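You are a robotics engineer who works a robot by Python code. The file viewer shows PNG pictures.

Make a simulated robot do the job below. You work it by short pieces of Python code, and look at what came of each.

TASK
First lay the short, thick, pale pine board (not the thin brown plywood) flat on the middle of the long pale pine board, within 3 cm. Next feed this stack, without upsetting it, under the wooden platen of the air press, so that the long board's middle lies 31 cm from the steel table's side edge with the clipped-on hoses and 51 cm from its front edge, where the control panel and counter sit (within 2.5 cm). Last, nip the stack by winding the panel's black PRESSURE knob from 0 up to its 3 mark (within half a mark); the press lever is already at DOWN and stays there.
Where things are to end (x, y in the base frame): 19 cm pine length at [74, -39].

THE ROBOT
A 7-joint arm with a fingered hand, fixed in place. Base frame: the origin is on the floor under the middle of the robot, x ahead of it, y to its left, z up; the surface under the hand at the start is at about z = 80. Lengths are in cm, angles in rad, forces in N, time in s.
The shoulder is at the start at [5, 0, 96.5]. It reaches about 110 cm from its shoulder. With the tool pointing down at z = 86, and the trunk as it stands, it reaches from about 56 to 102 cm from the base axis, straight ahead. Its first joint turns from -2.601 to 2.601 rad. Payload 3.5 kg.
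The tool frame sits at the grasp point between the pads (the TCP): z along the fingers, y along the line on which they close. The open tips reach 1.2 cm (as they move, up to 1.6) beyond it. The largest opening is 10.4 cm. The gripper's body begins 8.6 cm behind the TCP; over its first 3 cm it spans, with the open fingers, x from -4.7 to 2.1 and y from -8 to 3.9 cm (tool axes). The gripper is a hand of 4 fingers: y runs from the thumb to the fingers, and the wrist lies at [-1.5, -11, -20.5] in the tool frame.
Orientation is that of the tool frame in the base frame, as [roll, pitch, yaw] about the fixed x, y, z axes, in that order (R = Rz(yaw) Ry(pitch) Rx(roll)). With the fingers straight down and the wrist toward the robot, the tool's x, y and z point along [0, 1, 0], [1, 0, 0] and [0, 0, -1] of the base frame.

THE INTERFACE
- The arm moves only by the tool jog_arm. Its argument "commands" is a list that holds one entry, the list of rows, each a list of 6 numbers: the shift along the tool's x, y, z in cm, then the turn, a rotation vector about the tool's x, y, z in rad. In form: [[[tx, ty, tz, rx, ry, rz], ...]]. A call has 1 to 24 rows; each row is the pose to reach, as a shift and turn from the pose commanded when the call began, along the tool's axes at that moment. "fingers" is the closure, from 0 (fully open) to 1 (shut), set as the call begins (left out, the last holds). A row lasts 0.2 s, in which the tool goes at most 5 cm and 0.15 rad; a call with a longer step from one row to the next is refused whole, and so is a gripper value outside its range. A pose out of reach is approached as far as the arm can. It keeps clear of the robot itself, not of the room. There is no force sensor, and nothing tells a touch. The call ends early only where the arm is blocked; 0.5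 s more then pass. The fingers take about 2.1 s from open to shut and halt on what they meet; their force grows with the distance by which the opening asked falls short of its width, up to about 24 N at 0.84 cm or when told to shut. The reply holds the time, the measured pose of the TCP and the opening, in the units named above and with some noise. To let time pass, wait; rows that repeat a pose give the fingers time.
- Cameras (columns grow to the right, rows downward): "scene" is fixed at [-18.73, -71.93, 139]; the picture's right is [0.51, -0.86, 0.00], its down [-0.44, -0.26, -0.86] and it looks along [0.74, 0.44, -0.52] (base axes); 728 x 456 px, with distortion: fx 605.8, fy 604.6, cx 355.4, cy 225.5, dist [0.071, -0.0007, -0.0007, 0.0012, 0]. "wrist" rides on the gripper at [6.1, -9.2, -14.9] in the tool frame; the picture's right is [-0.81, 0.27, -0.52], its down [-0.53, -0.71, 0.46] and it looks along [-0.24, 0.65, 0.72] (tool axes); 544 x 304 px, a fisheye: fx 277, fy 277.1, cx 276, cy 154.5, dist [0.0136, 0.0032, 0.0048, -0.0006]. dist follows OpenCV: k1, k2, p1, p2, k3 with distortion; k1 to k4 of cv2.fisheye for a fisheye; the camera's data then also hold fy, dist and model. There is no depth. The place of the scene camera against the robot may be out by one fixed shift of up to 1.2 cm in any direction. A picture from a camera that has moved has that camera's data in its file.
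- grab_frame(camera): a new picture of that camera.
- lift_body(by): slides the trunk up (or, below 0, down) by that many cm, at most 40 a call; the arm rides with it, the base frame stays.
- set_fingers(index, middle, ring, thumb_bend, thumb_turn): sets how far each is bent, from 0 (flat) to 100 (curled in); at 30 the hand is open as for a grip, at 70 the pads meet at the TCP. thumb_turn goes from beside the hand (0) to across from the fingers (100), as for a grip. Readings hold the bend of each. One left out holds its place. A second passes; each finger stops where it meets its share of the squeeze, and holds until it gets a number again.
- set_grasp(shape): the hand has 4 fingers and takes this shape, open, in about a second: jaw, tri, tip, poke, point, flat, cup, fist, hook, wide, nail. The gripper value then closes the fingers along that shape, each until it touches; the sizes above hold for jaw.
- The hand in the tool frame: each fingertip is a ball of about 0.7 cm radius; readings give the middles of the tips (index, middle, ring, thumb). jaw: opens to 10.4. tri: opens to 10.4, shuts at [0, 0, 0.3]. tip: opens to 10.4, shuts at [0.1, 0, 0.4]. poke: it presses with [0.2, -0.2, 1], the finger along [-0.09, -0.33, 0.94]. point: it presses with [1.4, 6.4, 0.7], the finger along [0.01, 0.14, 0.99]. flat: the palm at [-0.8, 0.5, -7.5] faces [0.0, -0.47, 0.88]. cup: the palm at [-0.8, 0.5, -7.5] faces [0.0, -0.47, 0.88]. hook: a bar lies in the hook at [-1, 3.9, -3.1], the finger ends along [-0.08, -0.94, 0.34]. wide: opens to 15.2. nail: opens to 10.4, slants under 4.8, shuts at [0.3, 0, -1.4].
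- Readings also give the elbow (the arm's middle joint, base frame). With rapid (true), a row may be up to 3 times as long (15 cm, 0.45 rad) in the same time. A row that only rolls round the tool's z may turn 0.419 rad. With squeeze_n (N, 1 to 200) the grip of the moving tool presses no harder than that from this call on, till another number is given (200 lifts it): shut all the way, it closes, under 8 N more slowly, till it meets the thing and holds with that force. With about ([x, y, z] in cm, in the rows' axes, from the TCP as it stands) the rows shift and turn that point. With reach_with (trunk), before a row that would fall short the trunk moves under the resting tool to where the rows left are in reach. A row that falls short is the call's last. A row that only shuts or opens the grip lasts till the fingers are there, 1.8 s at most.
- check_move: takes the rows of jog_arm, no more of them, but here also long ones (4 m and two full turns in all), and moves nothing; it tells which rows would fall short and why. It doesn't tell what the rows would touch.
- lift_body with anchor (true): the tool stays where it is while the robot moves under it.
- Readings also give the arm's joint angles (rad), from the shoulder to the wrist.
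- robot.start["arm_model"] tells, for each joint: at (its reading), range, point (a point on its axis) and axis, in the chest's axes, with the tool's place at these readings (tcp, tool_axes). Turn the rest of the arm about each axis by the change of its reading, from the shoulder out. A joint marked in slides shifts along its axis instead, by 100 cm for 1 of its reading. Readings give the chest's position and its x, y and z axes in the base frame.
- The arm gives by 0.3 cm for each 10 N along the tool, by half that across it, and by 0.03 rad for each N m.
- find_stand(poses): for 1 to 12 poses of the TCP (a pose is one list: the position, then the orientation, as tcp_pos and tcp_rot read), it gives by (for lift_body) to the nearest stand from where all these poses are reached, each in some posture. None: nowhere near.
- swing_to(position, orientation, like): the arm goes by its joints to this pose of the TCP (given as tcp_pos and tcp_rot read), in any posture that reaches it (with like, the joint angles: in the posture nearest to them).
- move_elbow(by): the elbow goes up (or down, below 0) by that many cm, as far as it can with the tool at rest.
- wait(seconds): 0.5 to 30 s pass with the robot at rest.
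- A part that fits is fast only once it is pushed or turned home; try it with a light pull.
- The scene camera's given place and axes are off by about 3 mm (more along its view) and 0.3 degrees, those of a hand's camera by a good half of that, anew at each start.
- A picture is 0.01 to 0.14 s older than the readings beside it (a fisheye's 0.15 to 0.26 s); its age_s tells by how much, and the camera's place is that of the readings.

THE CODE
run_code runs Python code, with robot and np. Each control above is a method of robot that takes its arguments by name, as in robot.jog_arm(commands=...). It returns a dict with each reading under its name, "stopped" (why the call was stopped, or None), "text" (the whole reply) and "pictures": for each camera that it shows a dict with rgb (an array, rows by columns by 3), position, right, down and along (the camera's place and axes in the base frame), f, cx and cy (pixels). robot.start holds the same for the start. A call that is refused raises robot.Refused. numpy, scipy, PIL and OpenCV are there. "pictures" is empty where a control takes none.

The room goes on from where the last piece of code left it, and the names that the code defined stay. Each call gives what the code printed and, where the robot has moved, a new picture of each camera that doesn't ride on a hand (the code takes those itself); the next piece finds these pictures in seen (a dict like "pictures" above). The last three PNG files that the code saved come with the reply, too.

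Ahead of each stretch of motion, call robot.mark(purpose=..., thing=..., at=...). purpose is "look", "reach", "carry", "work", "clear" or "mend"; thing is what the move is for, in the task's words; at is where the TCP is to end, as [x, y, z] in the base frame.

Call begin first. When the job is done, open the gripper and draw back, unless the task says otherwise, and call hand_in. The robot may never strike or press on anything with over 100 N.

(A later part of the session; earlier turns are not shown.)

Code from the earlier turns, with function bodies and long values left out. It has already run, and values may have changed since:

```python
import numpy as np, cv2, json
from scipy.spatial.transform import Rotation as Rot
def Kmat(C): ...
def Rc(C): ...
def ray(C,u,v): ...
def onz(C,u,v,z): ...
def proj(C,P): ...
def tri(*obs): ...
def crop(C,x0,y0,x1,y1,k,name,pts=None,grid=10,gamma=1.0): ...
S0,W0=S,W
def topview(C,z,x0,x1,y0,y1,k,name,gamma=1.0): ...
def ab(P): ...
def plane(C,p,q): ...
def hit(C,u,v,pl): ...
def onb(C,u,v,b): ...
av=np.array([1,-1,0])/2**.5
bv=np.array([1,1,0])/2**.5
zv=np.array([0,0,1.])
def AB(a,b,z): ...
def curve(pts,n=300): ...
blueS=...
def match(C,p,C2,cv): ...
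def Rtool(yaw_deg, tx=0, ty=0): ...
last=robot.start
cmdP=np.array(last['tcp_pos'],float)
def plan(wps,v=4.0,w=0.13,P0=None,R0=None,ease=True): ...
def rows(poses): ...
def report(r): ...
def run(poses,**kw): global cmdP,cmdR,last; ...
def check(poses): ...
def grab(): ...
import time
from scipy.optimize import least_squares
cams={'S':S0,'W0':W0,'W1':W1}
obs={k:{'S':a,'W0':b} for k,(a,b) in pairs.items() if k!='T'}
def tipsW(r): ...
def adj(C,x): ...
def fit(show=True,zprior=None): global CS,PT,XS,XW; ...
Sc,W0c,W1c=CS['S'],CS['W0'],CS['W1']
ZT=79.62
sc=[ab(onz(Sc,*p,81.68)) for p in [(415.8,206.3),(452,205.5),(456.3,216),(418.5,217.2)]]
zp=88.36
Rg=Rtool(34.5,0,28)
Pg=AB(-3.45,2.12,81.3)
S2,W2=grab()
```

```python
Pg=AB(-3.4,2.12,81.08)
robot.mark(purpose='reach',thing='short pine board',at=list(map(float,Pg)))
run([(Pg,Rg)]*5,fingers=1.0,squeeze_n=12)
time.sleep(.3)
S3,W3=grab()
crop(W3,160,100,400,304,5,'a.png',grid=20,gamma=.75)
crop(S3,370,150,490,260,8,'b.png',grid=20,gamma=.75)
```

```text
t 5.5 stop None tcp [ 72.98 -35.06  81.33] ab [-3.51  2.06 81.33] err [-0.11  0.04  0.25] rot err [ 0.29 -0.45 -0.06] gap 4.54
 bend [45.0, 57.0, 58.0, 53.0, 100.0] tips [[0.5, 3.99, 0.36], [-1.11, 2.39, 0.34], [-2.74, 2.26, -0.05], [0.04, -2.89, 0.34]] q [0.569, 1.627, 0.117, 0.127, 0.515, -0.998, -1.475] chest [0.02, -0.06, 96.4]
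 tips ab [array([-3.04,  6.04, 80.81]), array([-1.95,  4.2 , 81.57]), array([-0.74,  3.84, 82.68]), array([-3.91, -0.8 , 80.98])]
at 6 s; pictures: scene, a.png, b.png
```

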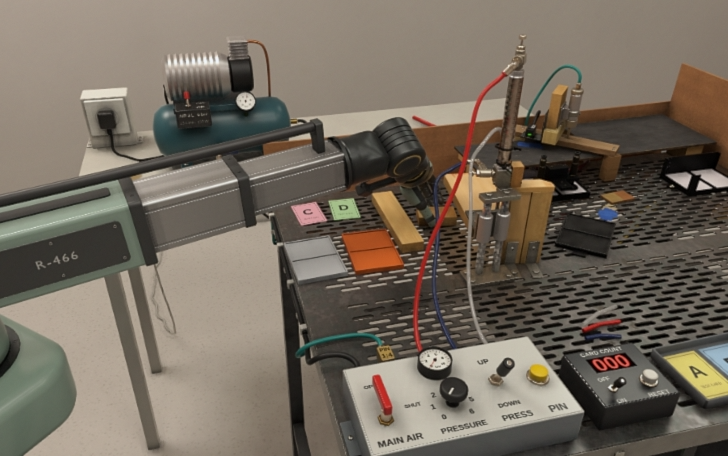

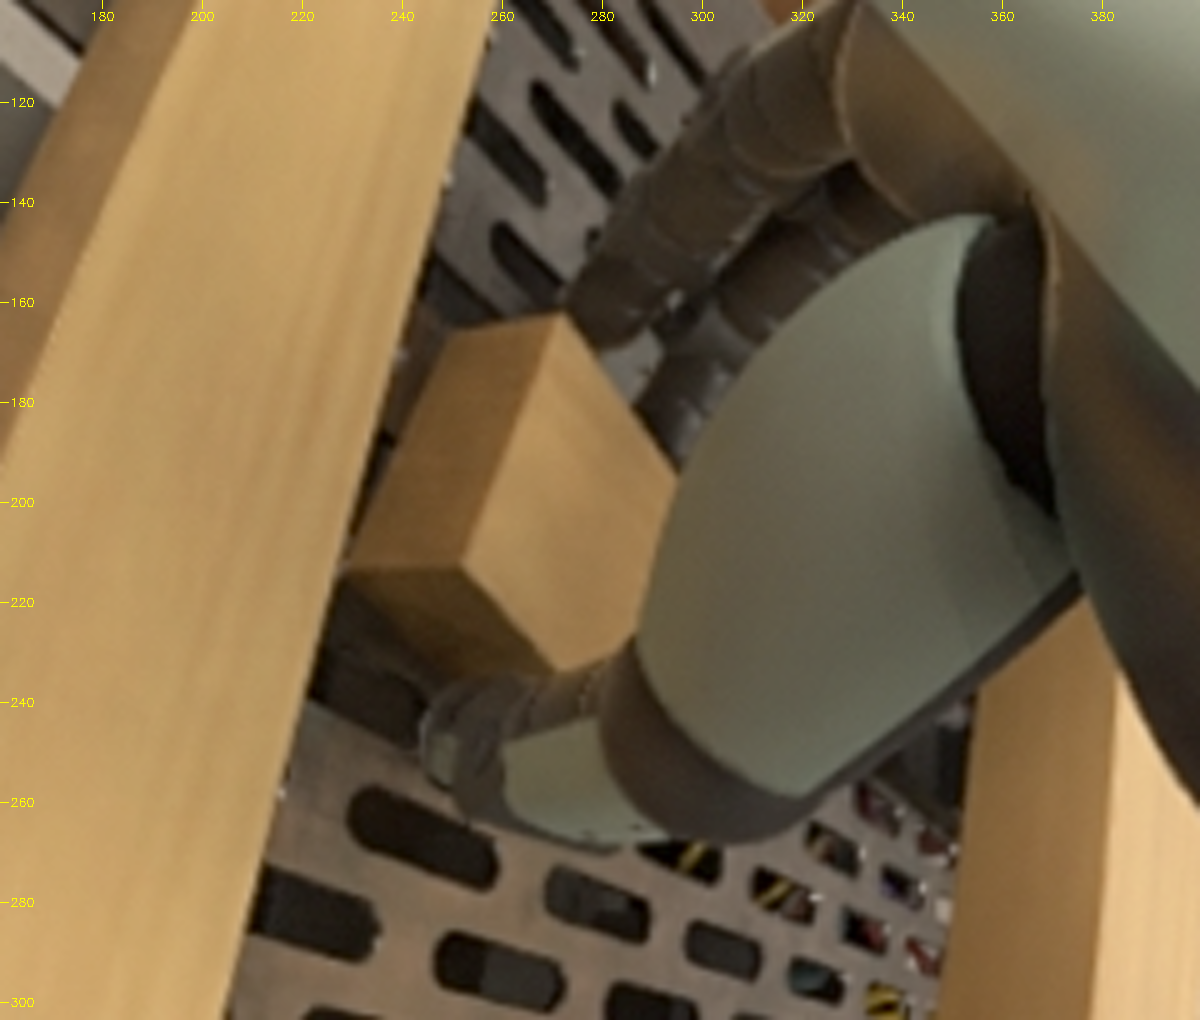

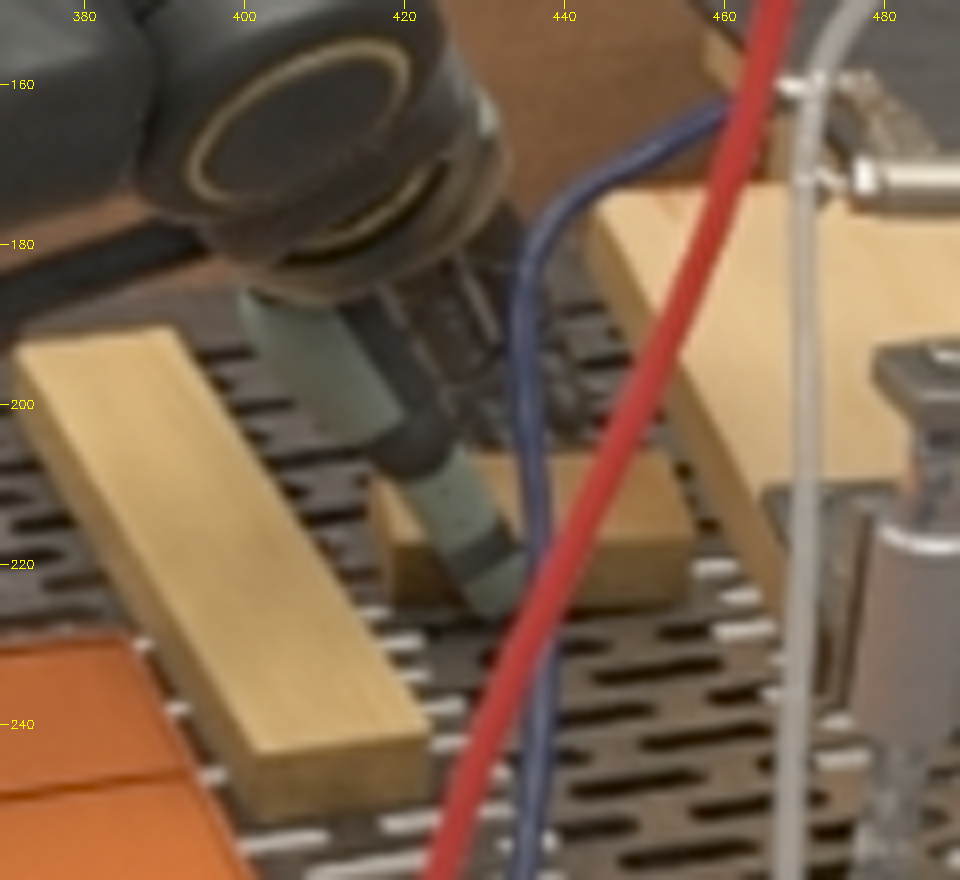

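```python
Pg=AB(-3.45,2.12,81.6)
robot.mark(purpose='mend',thing='short pine board',at=list(map(float,Pg)))
run([(Pg,Rg)]*3,fingers=1.0)
time.sleep(.3)
S3,W3=grab()
crop(W3,160,100,400,304,5,'a.png',grid=20,gamma=.75)
crop(S3,370,150,490,260,8,'b.png',grid=20,gamma=.75)
```

```text
t 6.8 stop None tcp [ 72.94 -35.18  81.61] ab [-3.45  1.95 81.61] err [-0.12 -0.12  0.01] rot err [-0.02  0.2  -0.04] gap 3.79
 bend [56.0, 57.0, 65.0, 54.0, 100.0] tips [[0.63, 2.54, 0.42], [-1.13, 2.31, 0.37], [-2.66, 1.46, 0.1], [0.09, -2.97, 0.25]] q [0.567, 1.632, 0.117, 0.127, 0.499, -1.007, -1.468] chest [0.07, -0.1, 96.39]
 tips ab [array([-3.34,  4.51, 80.94]), array([-1.88,  4.01, 81.8 ]), array([-0.83,  2.95, 82.76]), array([-3.96, -0.98, 81.36])]
at 7 s; pictures: scene, a.png, b.png
```

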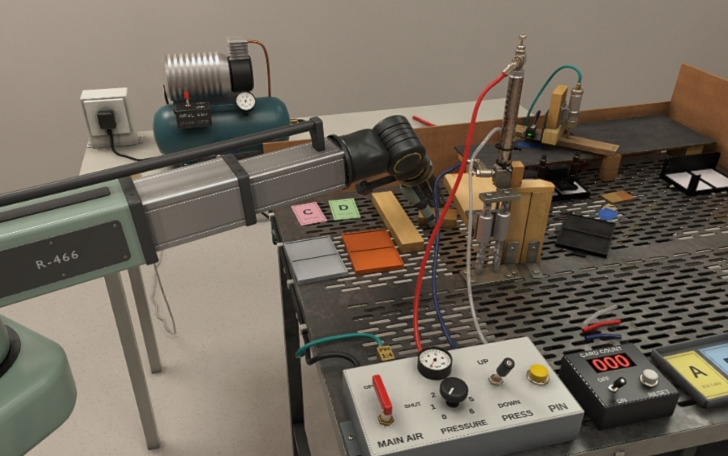

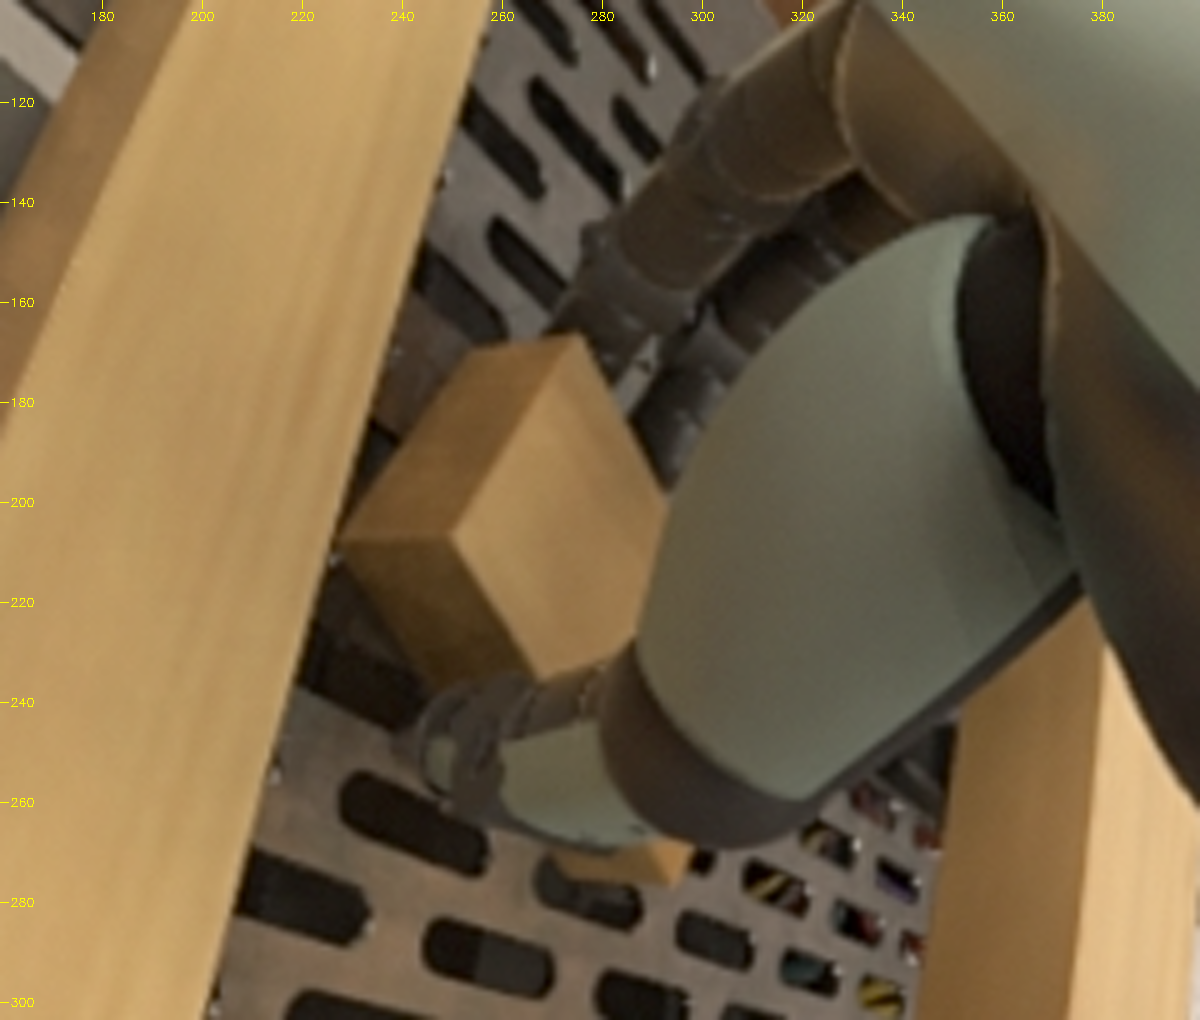

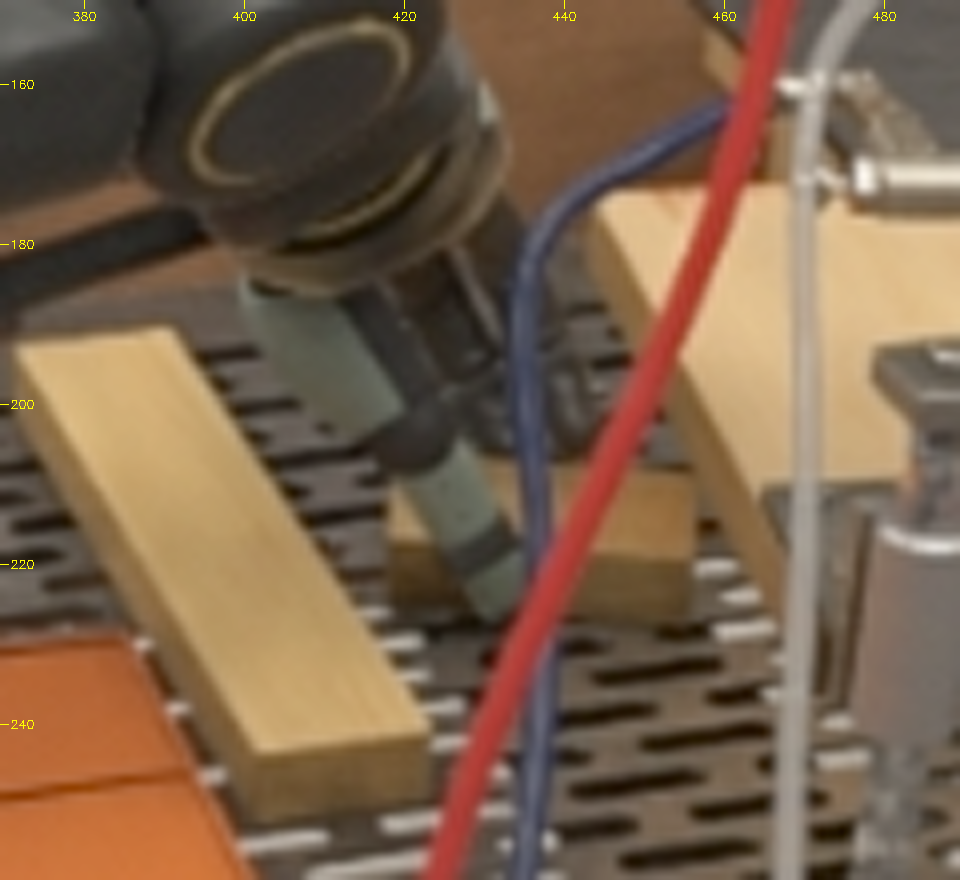

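```python
obs['L1']['W2']=(238,26); obs['D3']['W2']=(149,42)
fit(zprior=(80.05,.05))
def boxfit(dims,ob,x0,flat=False):
    def res(x):
        R=Rot.from_rotvec(x[3:]).as_matrix(); r=[]
        for C,sg,uv in ob: r+=list(proj(C,x[:3]+R@(np.array(sg)*dims/2))[0]-uv)
        if flat: r+=list(R[:2,2]*300)
        return r
    s=least_squares(res,x0); R=Rot.from_rotvec(s.x[3:]).as_matrix()
    print('box',ab(s.x[:3]),'yaw vs a',np.degrees(np.arctan2(R[1,0],R[0,0]))+45,'up',R[:,2],'res',s.fun); return s.x[:3],R
Sc=CS['S']; Wc=adj(W3,XW)
ob=[(Wc,(-1,1,1),(275.5,166.3)),(Wc,(-1,-1,1),(250,207.3)),(Wc,(-1,-1,-1),(226.7,207.3)),(Wc,(-1,1,-1),(253.5,169.3)),(Wc,(1,-1,1),(293.5,277)),(Wc,(1,-1,-1),(271,274)),
(Sc,(-1,-1,1),(418.5,217.3)),(Sc,(1,-1,1),(456,220)),(Sc,(1,1,1),(456,208.5)),(Sc,(1,-1,-1),(455,228))]
pb,Rb=boxfit(np.array([7,4,2.]),ob,np.r_[AB(-2,1.5,81),0,0,-1.1])
Pm=np.array(last['tcp_pos']);Rm=Rot.from_euler('xyz',last['tcp_rot']).as_matrix()
pb_t=Rm.T@(pb-Pm);Rb_t=Rm.T@Rb;print(pb_t,Rb_t)
```

```text
chi2 76.51337990254797 87 S [ 0.14 -0.98 -0.23] [-0.41  0.13 -0.2 ] W [ 0.03 -0.17 -0.12] [-0.17 -0.05  0.21] [[ 0.03  0.06  0.03 -0.15  0.05 -0.12]
 [ 0.03 -0.1  -0.03  0.07  0.03  0.33]
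 [ 0.06 -0.01 -0.03  0.04  0.07 -0.11]]
C1 [64.06 -9.71 79.99] [-27.74  13.68  79.99] [0.11 0.1  0.05]
C2 [ 67.98 -12.97  80.  ] [-22.66  14.15  80.  ] [0.11 0.09 0.05]
C3 [ 63.07 -18.82  80.  ] [-22.     6.54  80.  ] [0.1  0.08 0.05]
C4 [ 59.17 -15.6   79.99] [-27.03   6.06  79.99] [0.1  0.08 0.05]
D1 [ 69.72 -14.72  79.99] [-20.2   14.14  79.99] [0.11 0.08 0.05]
D2 [ 73.1  -18.58  80.  ] [-15.08  13.8   80.  ] [0.11 0.08 0.05]
D3 [ 67.4  -23.56  80.  ] [-15.58   6.25  80.  ] [0.09 0.07 0.05]
D4 [ 63.98 -19.8   79.99] [-20.66   6.5   79.99] [0.1  0.08 0.05]
L1 [ 73.87 -22.33  81.76] [-11.88  11.69  81.76] [0.12 0.07 0.09]
L2 [ 76.68 -25.14  81.84] [-7.91 11.7  81.84] [0.14 0.07 0.1 ]
L3 [ 63.05 -38.64  82.  ] [-8.   -7.49 82.  ] [0.14 0.1  0.14]
L4 [ 60.33 -35.75  81.9 ] [-11.97  -7.37  81.9 ] [0.13 0.1  0.13]
O1 [ 59.34 -24.23  80.77] [-20.81   0.07  80.77] [0.1  0.07 0.13]
s1 [ 73.35 -32.22  81.83] [-5.25  4.33 81.83] [0.15 0.07 0.11]
s4 [ 70.1  -34.38  81.8 ] [-6.03  0.51 81.8 ] [0.13 0.08 0.11]
s4b [ 70.25 -34.46  79.88] [-5.87  0.56 79.88] [0.14 0.08 0.13]
O2 [ 64.98 -30.26  80.8 ] [-12.56  -0.19  80.8 ] [0.11 0.06 0.13]
br [ 65.63 -44.51  88.51] [-2.02 -9.82 88.51] [0.15 0.11 0.13]
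box [-2.04  1.29 80.91] yaw vs a -22.964483285382315 up [-0.01 -0.02  1.  ] res [ 1.01  0.33  0.07 -0.29 -1.5   0.29 -0.21  0.39  0.18 -0.6  -0.16 -0.18
 -0.49 -1.3   0.45 -0.64  0.65 -0.17  0.33  0.55]
[-1.01 -0.39  1.32] [[-0.86 -0.2  -0.47]
 [-0.22  0.98 -0.02]
 [ 0.47  0.08 -0.88]]
at 7 s; pictures: none, as the robot has not moved
```

```python
Lc=np.mean([ab(PT[k]) for k in ['L1','L2','L3','L4']],0); print(Lc)
Rpl=Rtool(34.5-67,0,28)
Ppl=AB(Lc[0]+.2,Lc[1]-.1,0)-Rpl@pb_t; Ppl[2]=83.6; print(ab(Ppl))
robot.mark(purpose='carry',thing='short pine board',at=list(map(float,Ppl)))
wp=[(AB(-4.7,2.2,84.2),Rtool(32,0,28)),(AB(-8.0,2.7,85.2),Rtool(10,0,28)),(Ppl+zv*1.3,Rtool(-28,0,28)),(Ppl+zv*.6,Rpl)]
ps=plan(wp,v=2.0,w=.13);print(len(ps))
run(ps)
time.sleep(.3)
S4,W4=grab()
crop(W4,0,0,544,304,3,'a.png',grid=20,gamma=.8)
crop(S4,340,150,490,260,8,'b.png',grid=10,gamma=.75)
```

```text
[-9.94  2.13 81.88]
[-9.69  3.59 83.6 ]
12
t 9.7 stop None tcp [ 69.66 -29.64  84.21] ab [-9.69  3.55 84.21] err [-0.03 -0.03  0.01] rot err [-0.04 -0.13 -0.08] gap 3.23
 bend [57.0, 59.0, 64.0, 55.0, 100.0] tips [[0.61, 2.41, 0.46], [-1.02, 2.26, 0.46], [-2.63, 1.49, -0.03], [-0.06, -2.82, 0.36]] q [0.274, 1.676, 0.108, 0.117, -0.618, -1.168, 0.225] chest [0.08, -0.08, 96.4]
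 tips ab [array([-7.4 ,  4.38, 83.52]), array([-7.24,  2.95, 84.29]), array([-7.74,  1.61, 85.47]), array([-12.39,   2.73,  83.91])]
at 10 s; pictures: scene, a.png, b.png
```

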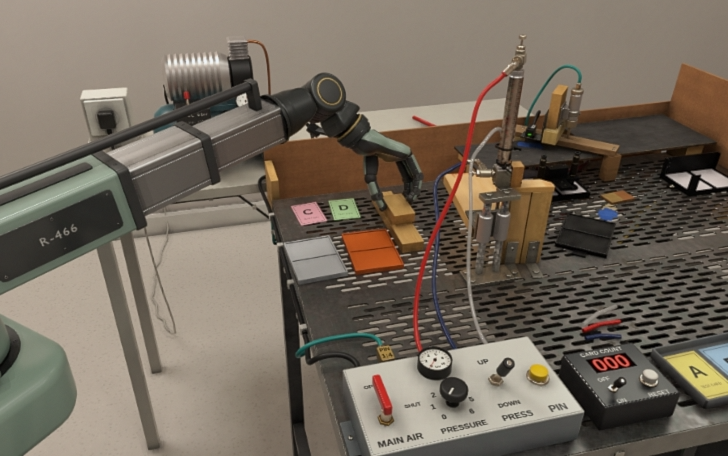

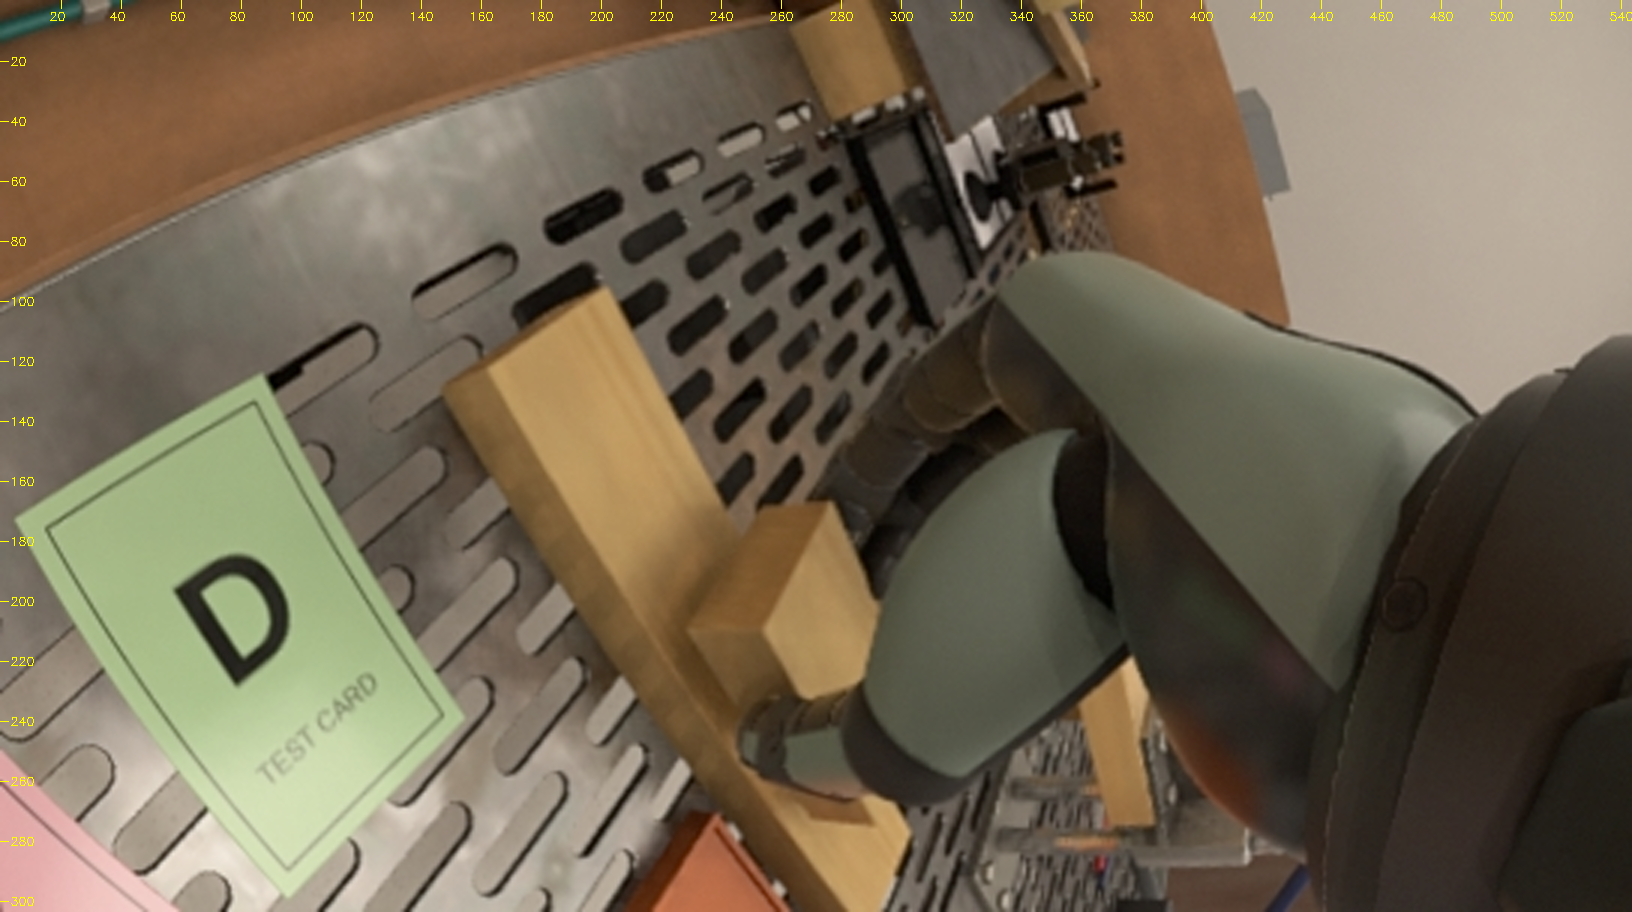

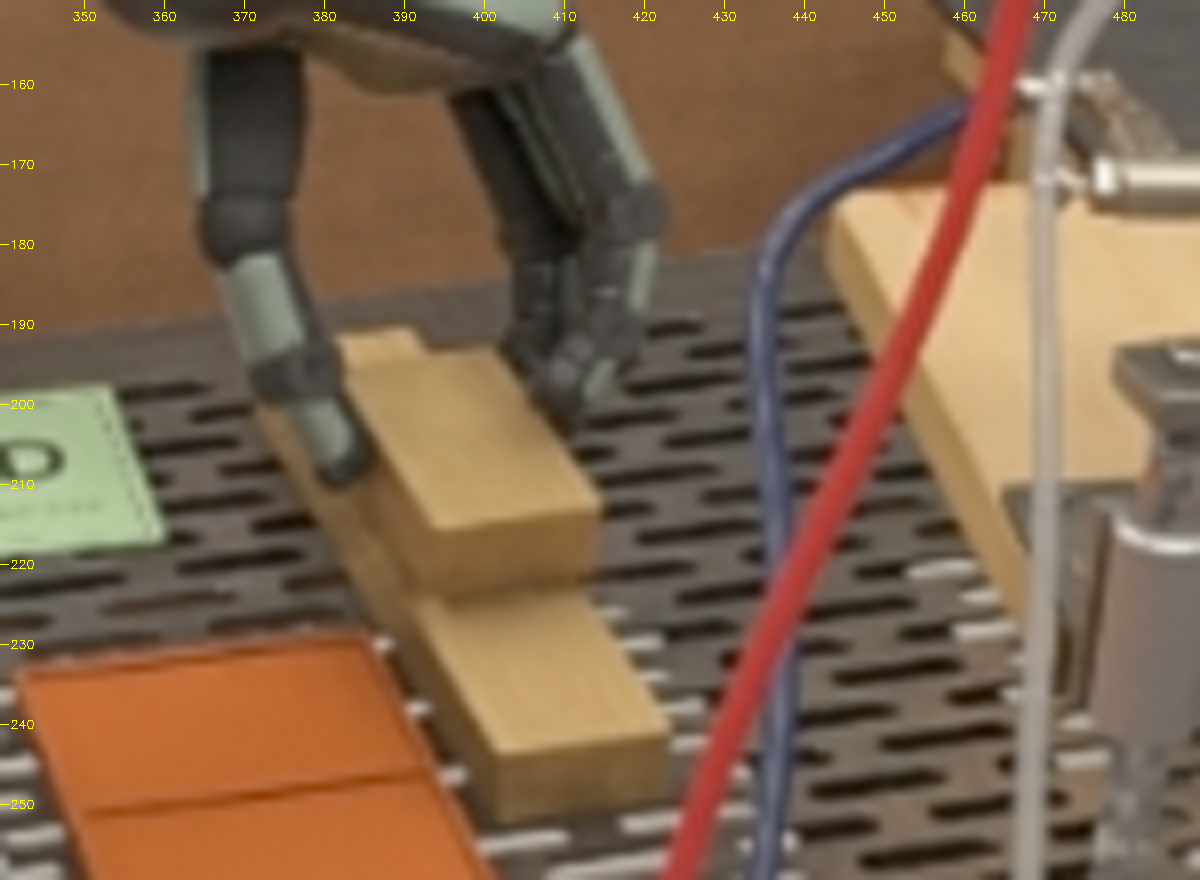

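```python
cams['W4']=W4
obs['D1']['W4']=(4.5,172.5);obs['D2']['W4']=(87,123.5);obs['D3']['W4']=(154.5,238.7);obs['D4']['W4']=(95.5,299.3);obs['L1']['W4']=(162,122);obs['L2']['W4']=(201.5,95);obs['O2']['W4']=(239.5,271)
obs['L3']['W4']=(303,277)
fit(zprior=(80.05,.05))
Sc=CS['S'];Wc=CS['W4']
ob=[(Wc,(-1,1,1),(277.5,166.7)),(Wc,(-1,-1,1),(254,209.5)),(Wc,(-1,-1,-1),(229,209)),(Wc,(-1,1,-1),(254,168.3)),(Wc,(1,-1,1),(290.5,274)),
(Sc,(1,-1,1),(393.7,215.5)),(Sc,(1,1,1),(414.5,212.5)),(Sc,(-1,1,1),(401.5,192.8)),(Sc,(1,-1,-1),(393.3,225))]
pb,Rb=boxfit(np.array([7,4,2.]),ob,np.r_[AB(-9.7,2,83.5),0,0,-2.35])
```

```text
chi2 124.78369420761688 103 S [-0.02 -0.79 -0.4 ] [-0.31  0.29 -0.23] W [ 0.04 -0.09 -0.11] [-0.    0.02  0.22] [[ 0.02  0.05  0.03 -0.14  0.05 -0.02]
 [ 0.05 -0.11 -0.01 -0.03  0.1   0.46]
 [ 0.08 -0.02 -0.01  0.02  0.12 -0.06]
 [ 0.05  0.07 -0.05  0.15  0.03 -0.29]]
C1 [64.21 -9.69 79.94] [-27.64  13.8   79.94] [0.09 0.09 0.05]
C2 [ 68.16 -12.96  79.95] [-22.54  14.28  79.95] [0.09 0.08 0.05]
C3 [ 63.21 -18.84  79.95] [-21.89   6.63  79.95] [0.07 0.07 0.05]
C4 [ 59.3  -15.61  79.94] [-26.93   6.14  79.94] [0.08 0.08 0.05]
D1 [ 70.   -14.76  79.93] [-19.97  14.31  79.93] [0.07 0.07 0.05]
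D2 [ 73.32 -18.64  79.95] [-14.88  13.91  79.95] [0.07 0.06 0.05]
D3 [ 67.51 -23.57  79.96] [-15.5    6.32  79.96] [0.06 0.06 0.05]
D4 [ 64.17 -19.75  79.91] [-20.56   6.66  79.91] [0.07 0.06 0.05]
L1 [ 73.96 -22.39  81.83] [-11.77  11.72  81.83] [0.07 0.06 0.06]
L2 [ 76.71 -25.18  81.91] [-7.85 11.69 81.91] [0.07 0.06 0.06]
L3 [ 63.17 -38.61  81.86] [-7.94 -7.38 81.86] [0.08 0.09 0.08]
L4 [ 60.44 -35.75  81.87] [-11.88  -7.29  81.87] [0.11 0.09 0.13]
O1 [ 59.45 -24.26  80.74] [-20.71   0.13  80.74] [0.08 0.07 0.13]
s1 [ 73.44 -32.27  81.86] [-5.15  4.36 81.86] [0.14 0.06 0.11]
s4 [ 70.18 -34.43  81.82] [-5.94  0.53 81.82] [0.12 0.07 0.11]
s4b [ 70.34 -34.51  79.9 ] [-5.77  0.59 79.9 ] [0.12 0.07 0.12]
O2 [ 64.98 -30.3   80.91] [-12.53  -0.22  80.91] [0.07 0.06 0.07]
br [ 65.72 -44.52  88.49] [-1.95 -9.76 88.49] [0.13 0.1  0.12]
box [-9.62  1.87 83.54] yaw vs a -87.33611074490426 up [-0.06 -0.08  1.  ] res [ 0.8  -0.05  0.67 -0.04 -1.71 -0.48 -0.7  -0.03  0.65  1.02  0.7   0.52
  0.93  0.41  0.1  -0.89  0.19  0.08]
at 10 s; pictures: none, as the robot has not moved
```

```python
Pd=cmdP-zv*.66
robot.mark(purpose='carry',thing='short pine board',at=list(map(float,Pd)))
run([(cmdP-zv*.4,Rpl),(Pd,Rpl)])
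Rpu=Rtool(-45,20,0); print(Rpu[:,2]@av)
Pup=AB(-22,3.0,90)
robot.mark(purpose='clear',thing='short pine board',at=list(map(float,Pd+zv*3.5)))
ps=[(Pd,Rpl)]*3+plan([(Pd+zv*3.6-av*.6+bv*.8,Rpl),(AB(-14,3.8,89.5),Rtool(-37,6,18)),(Pup,Rpu)],v=3,w=.13)
print(len(ps))
run(ps,fingers=0.33)
time.sleep(.3)
S5,W5=grab()
crop(W5,0,0,544,304,3,'a.png',grid=20,gamma=.8)
crop(S5,340,150,490,260,8,'b.png',grid=10,gamma=.75)
```

```text
t 10.5 stop None tcp [ 69.61 -29.63  83.63] ab [-9.73  3.52 83.63] err [-0.08 -0.02  0.09] rot err [-0.15  0.    0.18] gap 3.2
 bend [57.0, 59.0, 64.0, 56.0, 100.0] tips [[0.61, 2.41, 0.46], [-1.02, 2.26, 0.46], [-2.63, 1.49, -0.03], [-0.06, -2.82, 0.36]] q [0.272, 1.665, 0.108, 0.115, -0.621, -1.159, 0.229] chest [0.07, -0.08, 96.4]
 tips ab [array([-7.45,  4.36, 82.94]), array([-7.28,  2.93, 83.71]), array([-7.77,  1.6 , 84.9 ]), array([-12.43,   2.69,  83.34])]
0.3420201433256686
10
t 14.2 stop None tcp [ 60.47 -21.37  90.06] ab [-22.03   2.9   90.06] err [-0.09 -0.05  0.06] rot err [-0.22  0.26  0.09] gap 7.39
 bend [43.0, 43.0, 43.0, 42.0, 99.0] tips [[0.62, 4.24, 0.51], [-1.05, 4.21, 0.5], [-2.69, 4.2, -0.02], [-0.03, -4.3, 0.31]] q [0.236, 1.777, 0.017, 0.026, -0.572, -0.942, 0.679] chest [0.05, -0.07, 96.4]
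 tips ab [array([-17.88,   3.53,  91.03]), array([-17.9 ,   1.86,  91.03]), array([-18.09,   0.22,  91.53]), array([-25.97,   2.85,  88.3 ])]
at 14 s; pictures: scene, a.png, b.png
```

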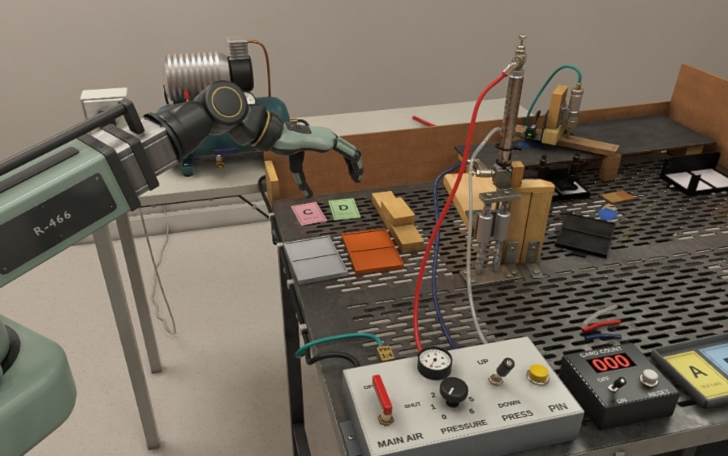

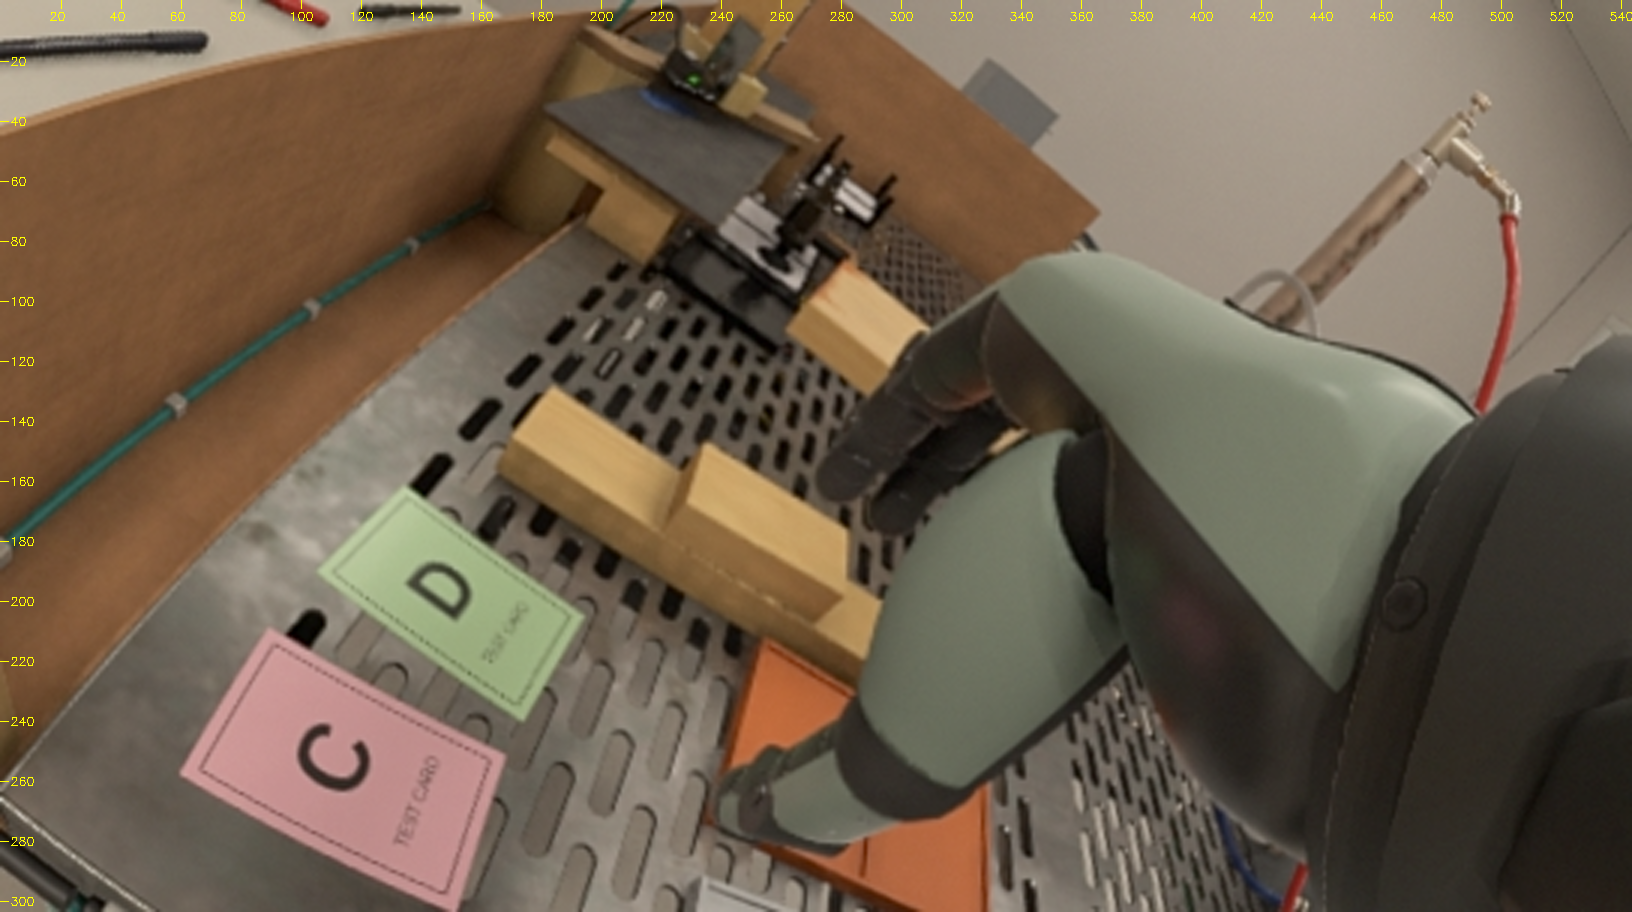

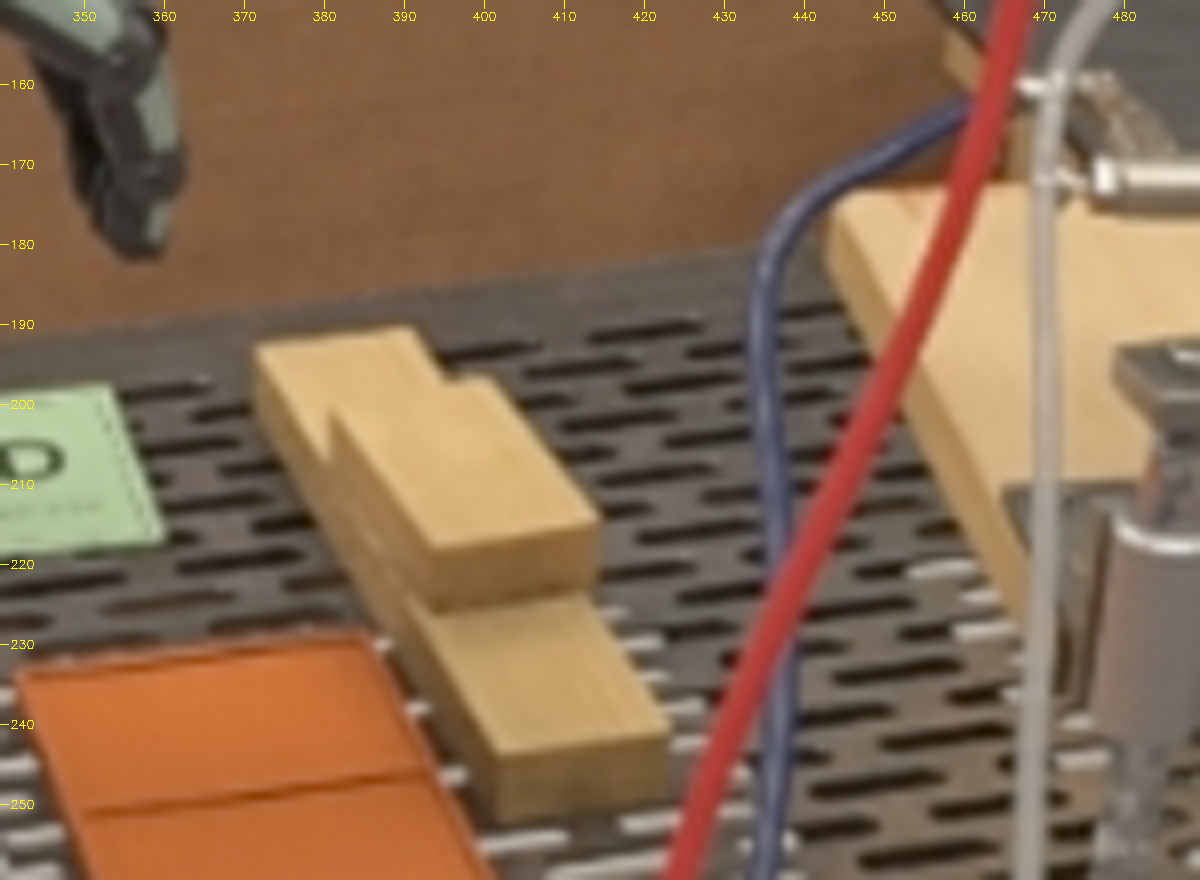

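```python
robot.mark(purpose='reach',thing='long pine board',at=list(map(float,cmdP)))
last=robot.set_fingers(index=20,middle=20,ring=20,thumb_bend=0,thumb_turn=0); report(last)
time.sleep(.3)
S6,W6=grab()
crop(W6,0,0,544,304,3,'a.png',grid=20,gamma=.8)
crop(S6,200,70,480,260,5,'b.png',grid=10,gamma=.75)
crop(W5,150,70,330,230,7,'c.png',grid=10,gamma=.9)
```

```text
t 15.5 stop None tcp [ 60.48 -21.39  90.06] ab [-22.01   2.89  90.06] err [-0.08 -0.07  0.06] rot err [-0.22  0.26  0.21] gap 13.28
 bend [23.0, 24.0, 27.0, 8.0, 86.0] tips [[0.86, 7.01, -0.34], [-1.06, 7.01, 0.16], [-2.9, 6.54, -0.27], [2.15, -7.66, -0.7]] q [0.236, 1.778, 0.017, 0.026, -0.571, -0.942, 0.677] chest [0.05, -0.07, 96.4]
 tips ab [array([-15.54,   3.79,  92.77]), array([-15.37,   1.87,  92.31]), array([-15.95,   0.03,  92.57]), array([-29.46,   5.  ,  88.09])]
at 16 s; pictures: scene, a.png, b.png, c.png
```

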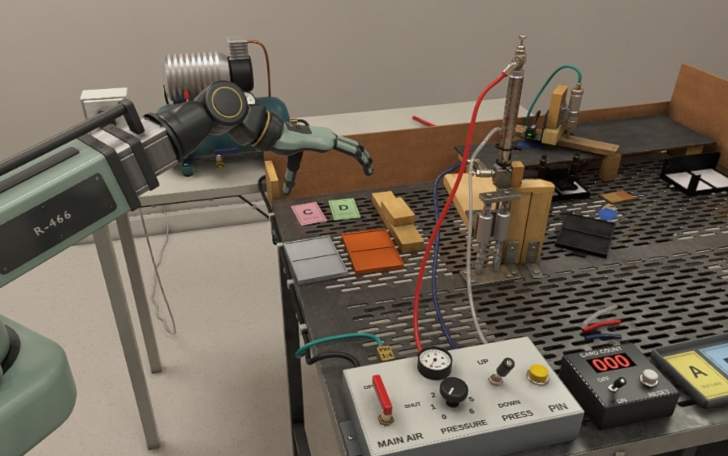

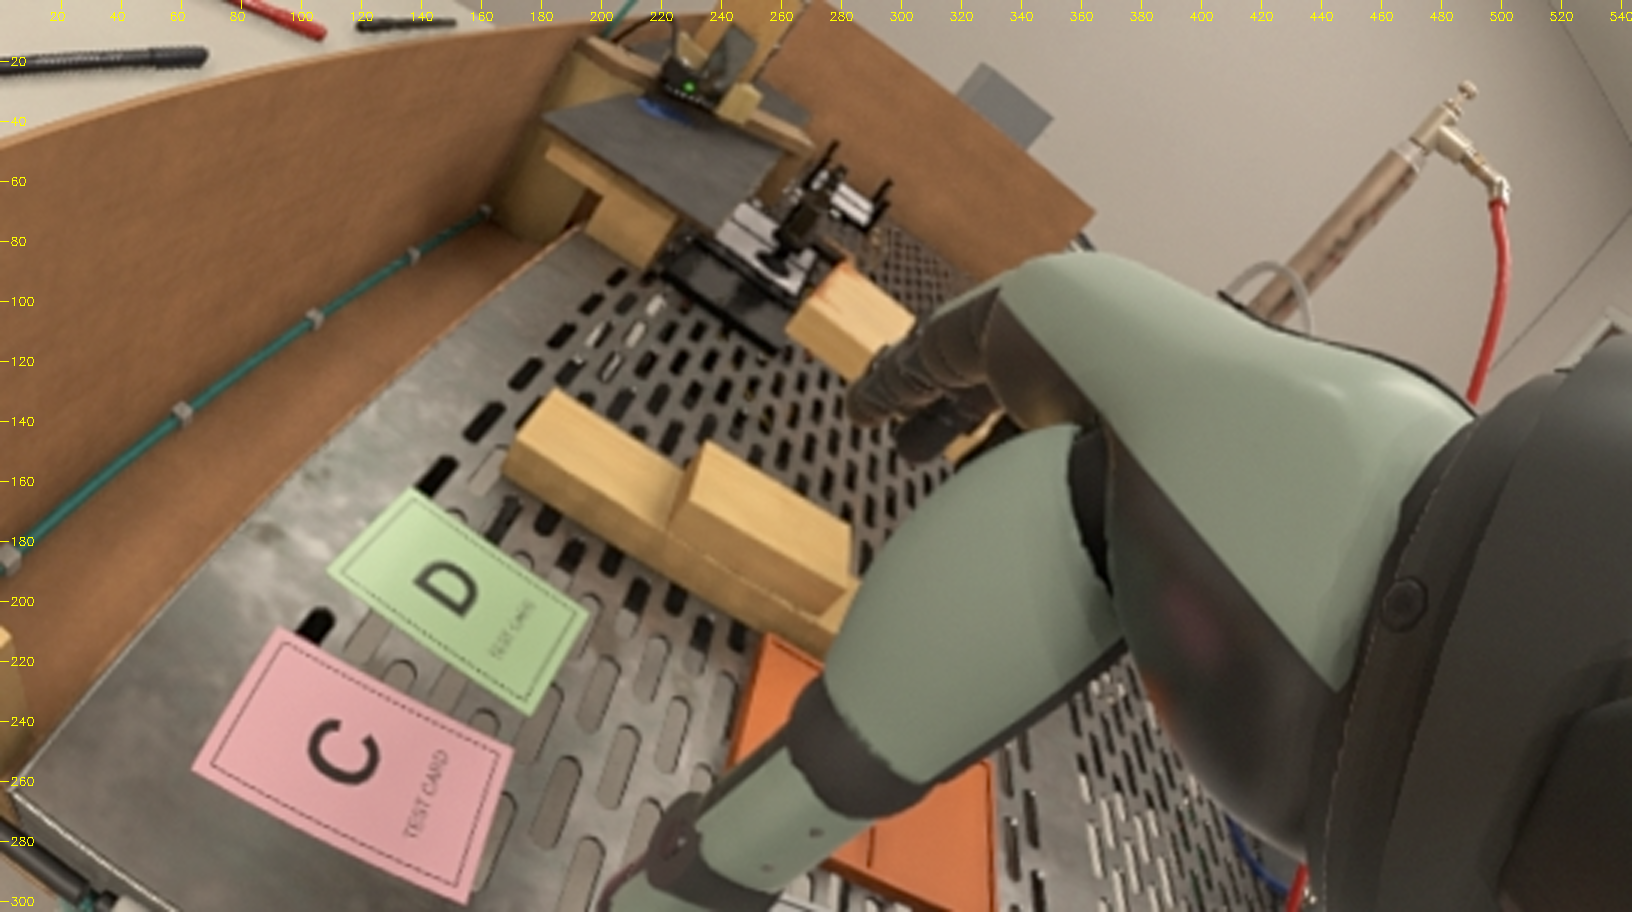

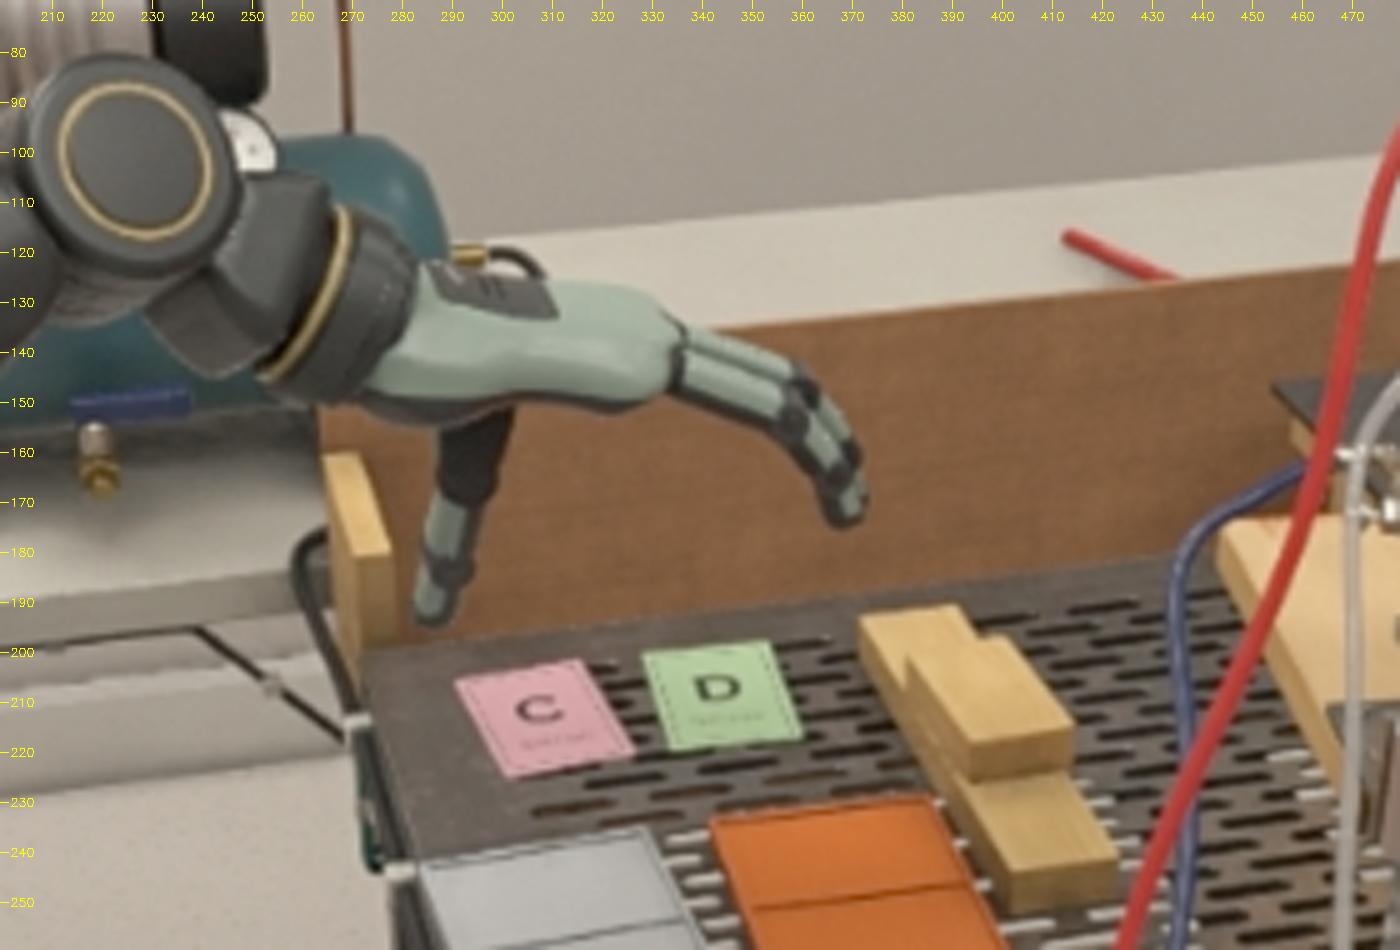

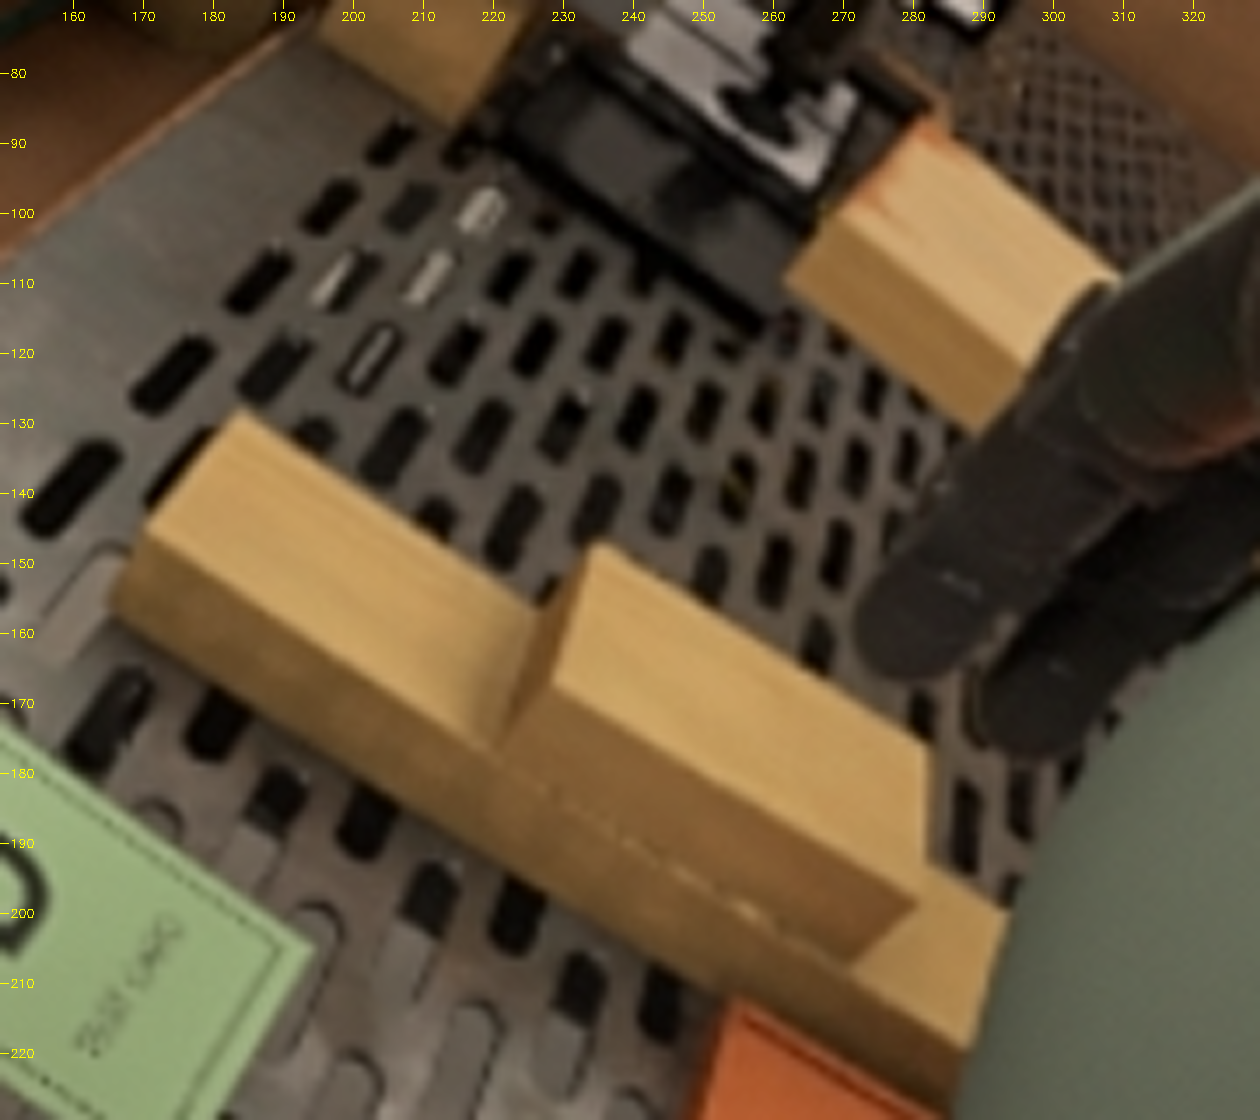

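```python
print(last['text'])
last=robot.wait(seconds=0.5); report(last)
```

```text
time: 15.5
tcp_pos: [60.48, -21.39, 90.06]
tcp_rot: [2.793, 0.006, 0.789]
finger_gap: 13.28
shape: fingers
bend: [23.0, 24.0, 27.0, 8.0, 86.0]
fingertips: [[0.86, 7.01, -0.34], [-1.06, 7.01, 0.16], [-2.9, 6.54, -0.27], [2.15, -7.66, -0.7]]
joint angles: [0.236, 1.778, 0.017, 0.026, -0.571, -0.942, 0.677]
elbow: [37.69, -8.14, 103.28]
trunk travel left (down, up): [-45.0, 26.0]
chest position: [0.05, -0.07, 96.4]
chest axes: [[1.0, 0.0, 0.0005], [0.0, 1.0, -0.0002], [-0.0005, 0.0002, 1.0]]
t 16.0 stop None tcp [ 60.48 -21.39  90.06] ab [-22.01   2.89  90.06] err [-0.08 -0.07  0.06] rot err [-0.22  0.26  0.21] gap 13.23
 bend [21.0, 21.0, 23.0, 13.0, 77.0] tips [[0.77, 7.13, -0.3], [-1.17, 7.55, 0.05], [-2.94, 7.02, -0.41], [3.02, -7.51, -0.81]] q [0.236, 1.778, 0.017, 0.026, -0.571, -0.942, 0.677] chest [0.05, -0.07, 96.4]
 tips ab [array([-15.42,   3.7 ,  92.77]), array([-14.9 ,   1.76,  92.6 ]), array([-15.54,  -0.01,  92.86]), array([-29.36,   5.87,  88.24])]
at 16 s; pictures: scene
```

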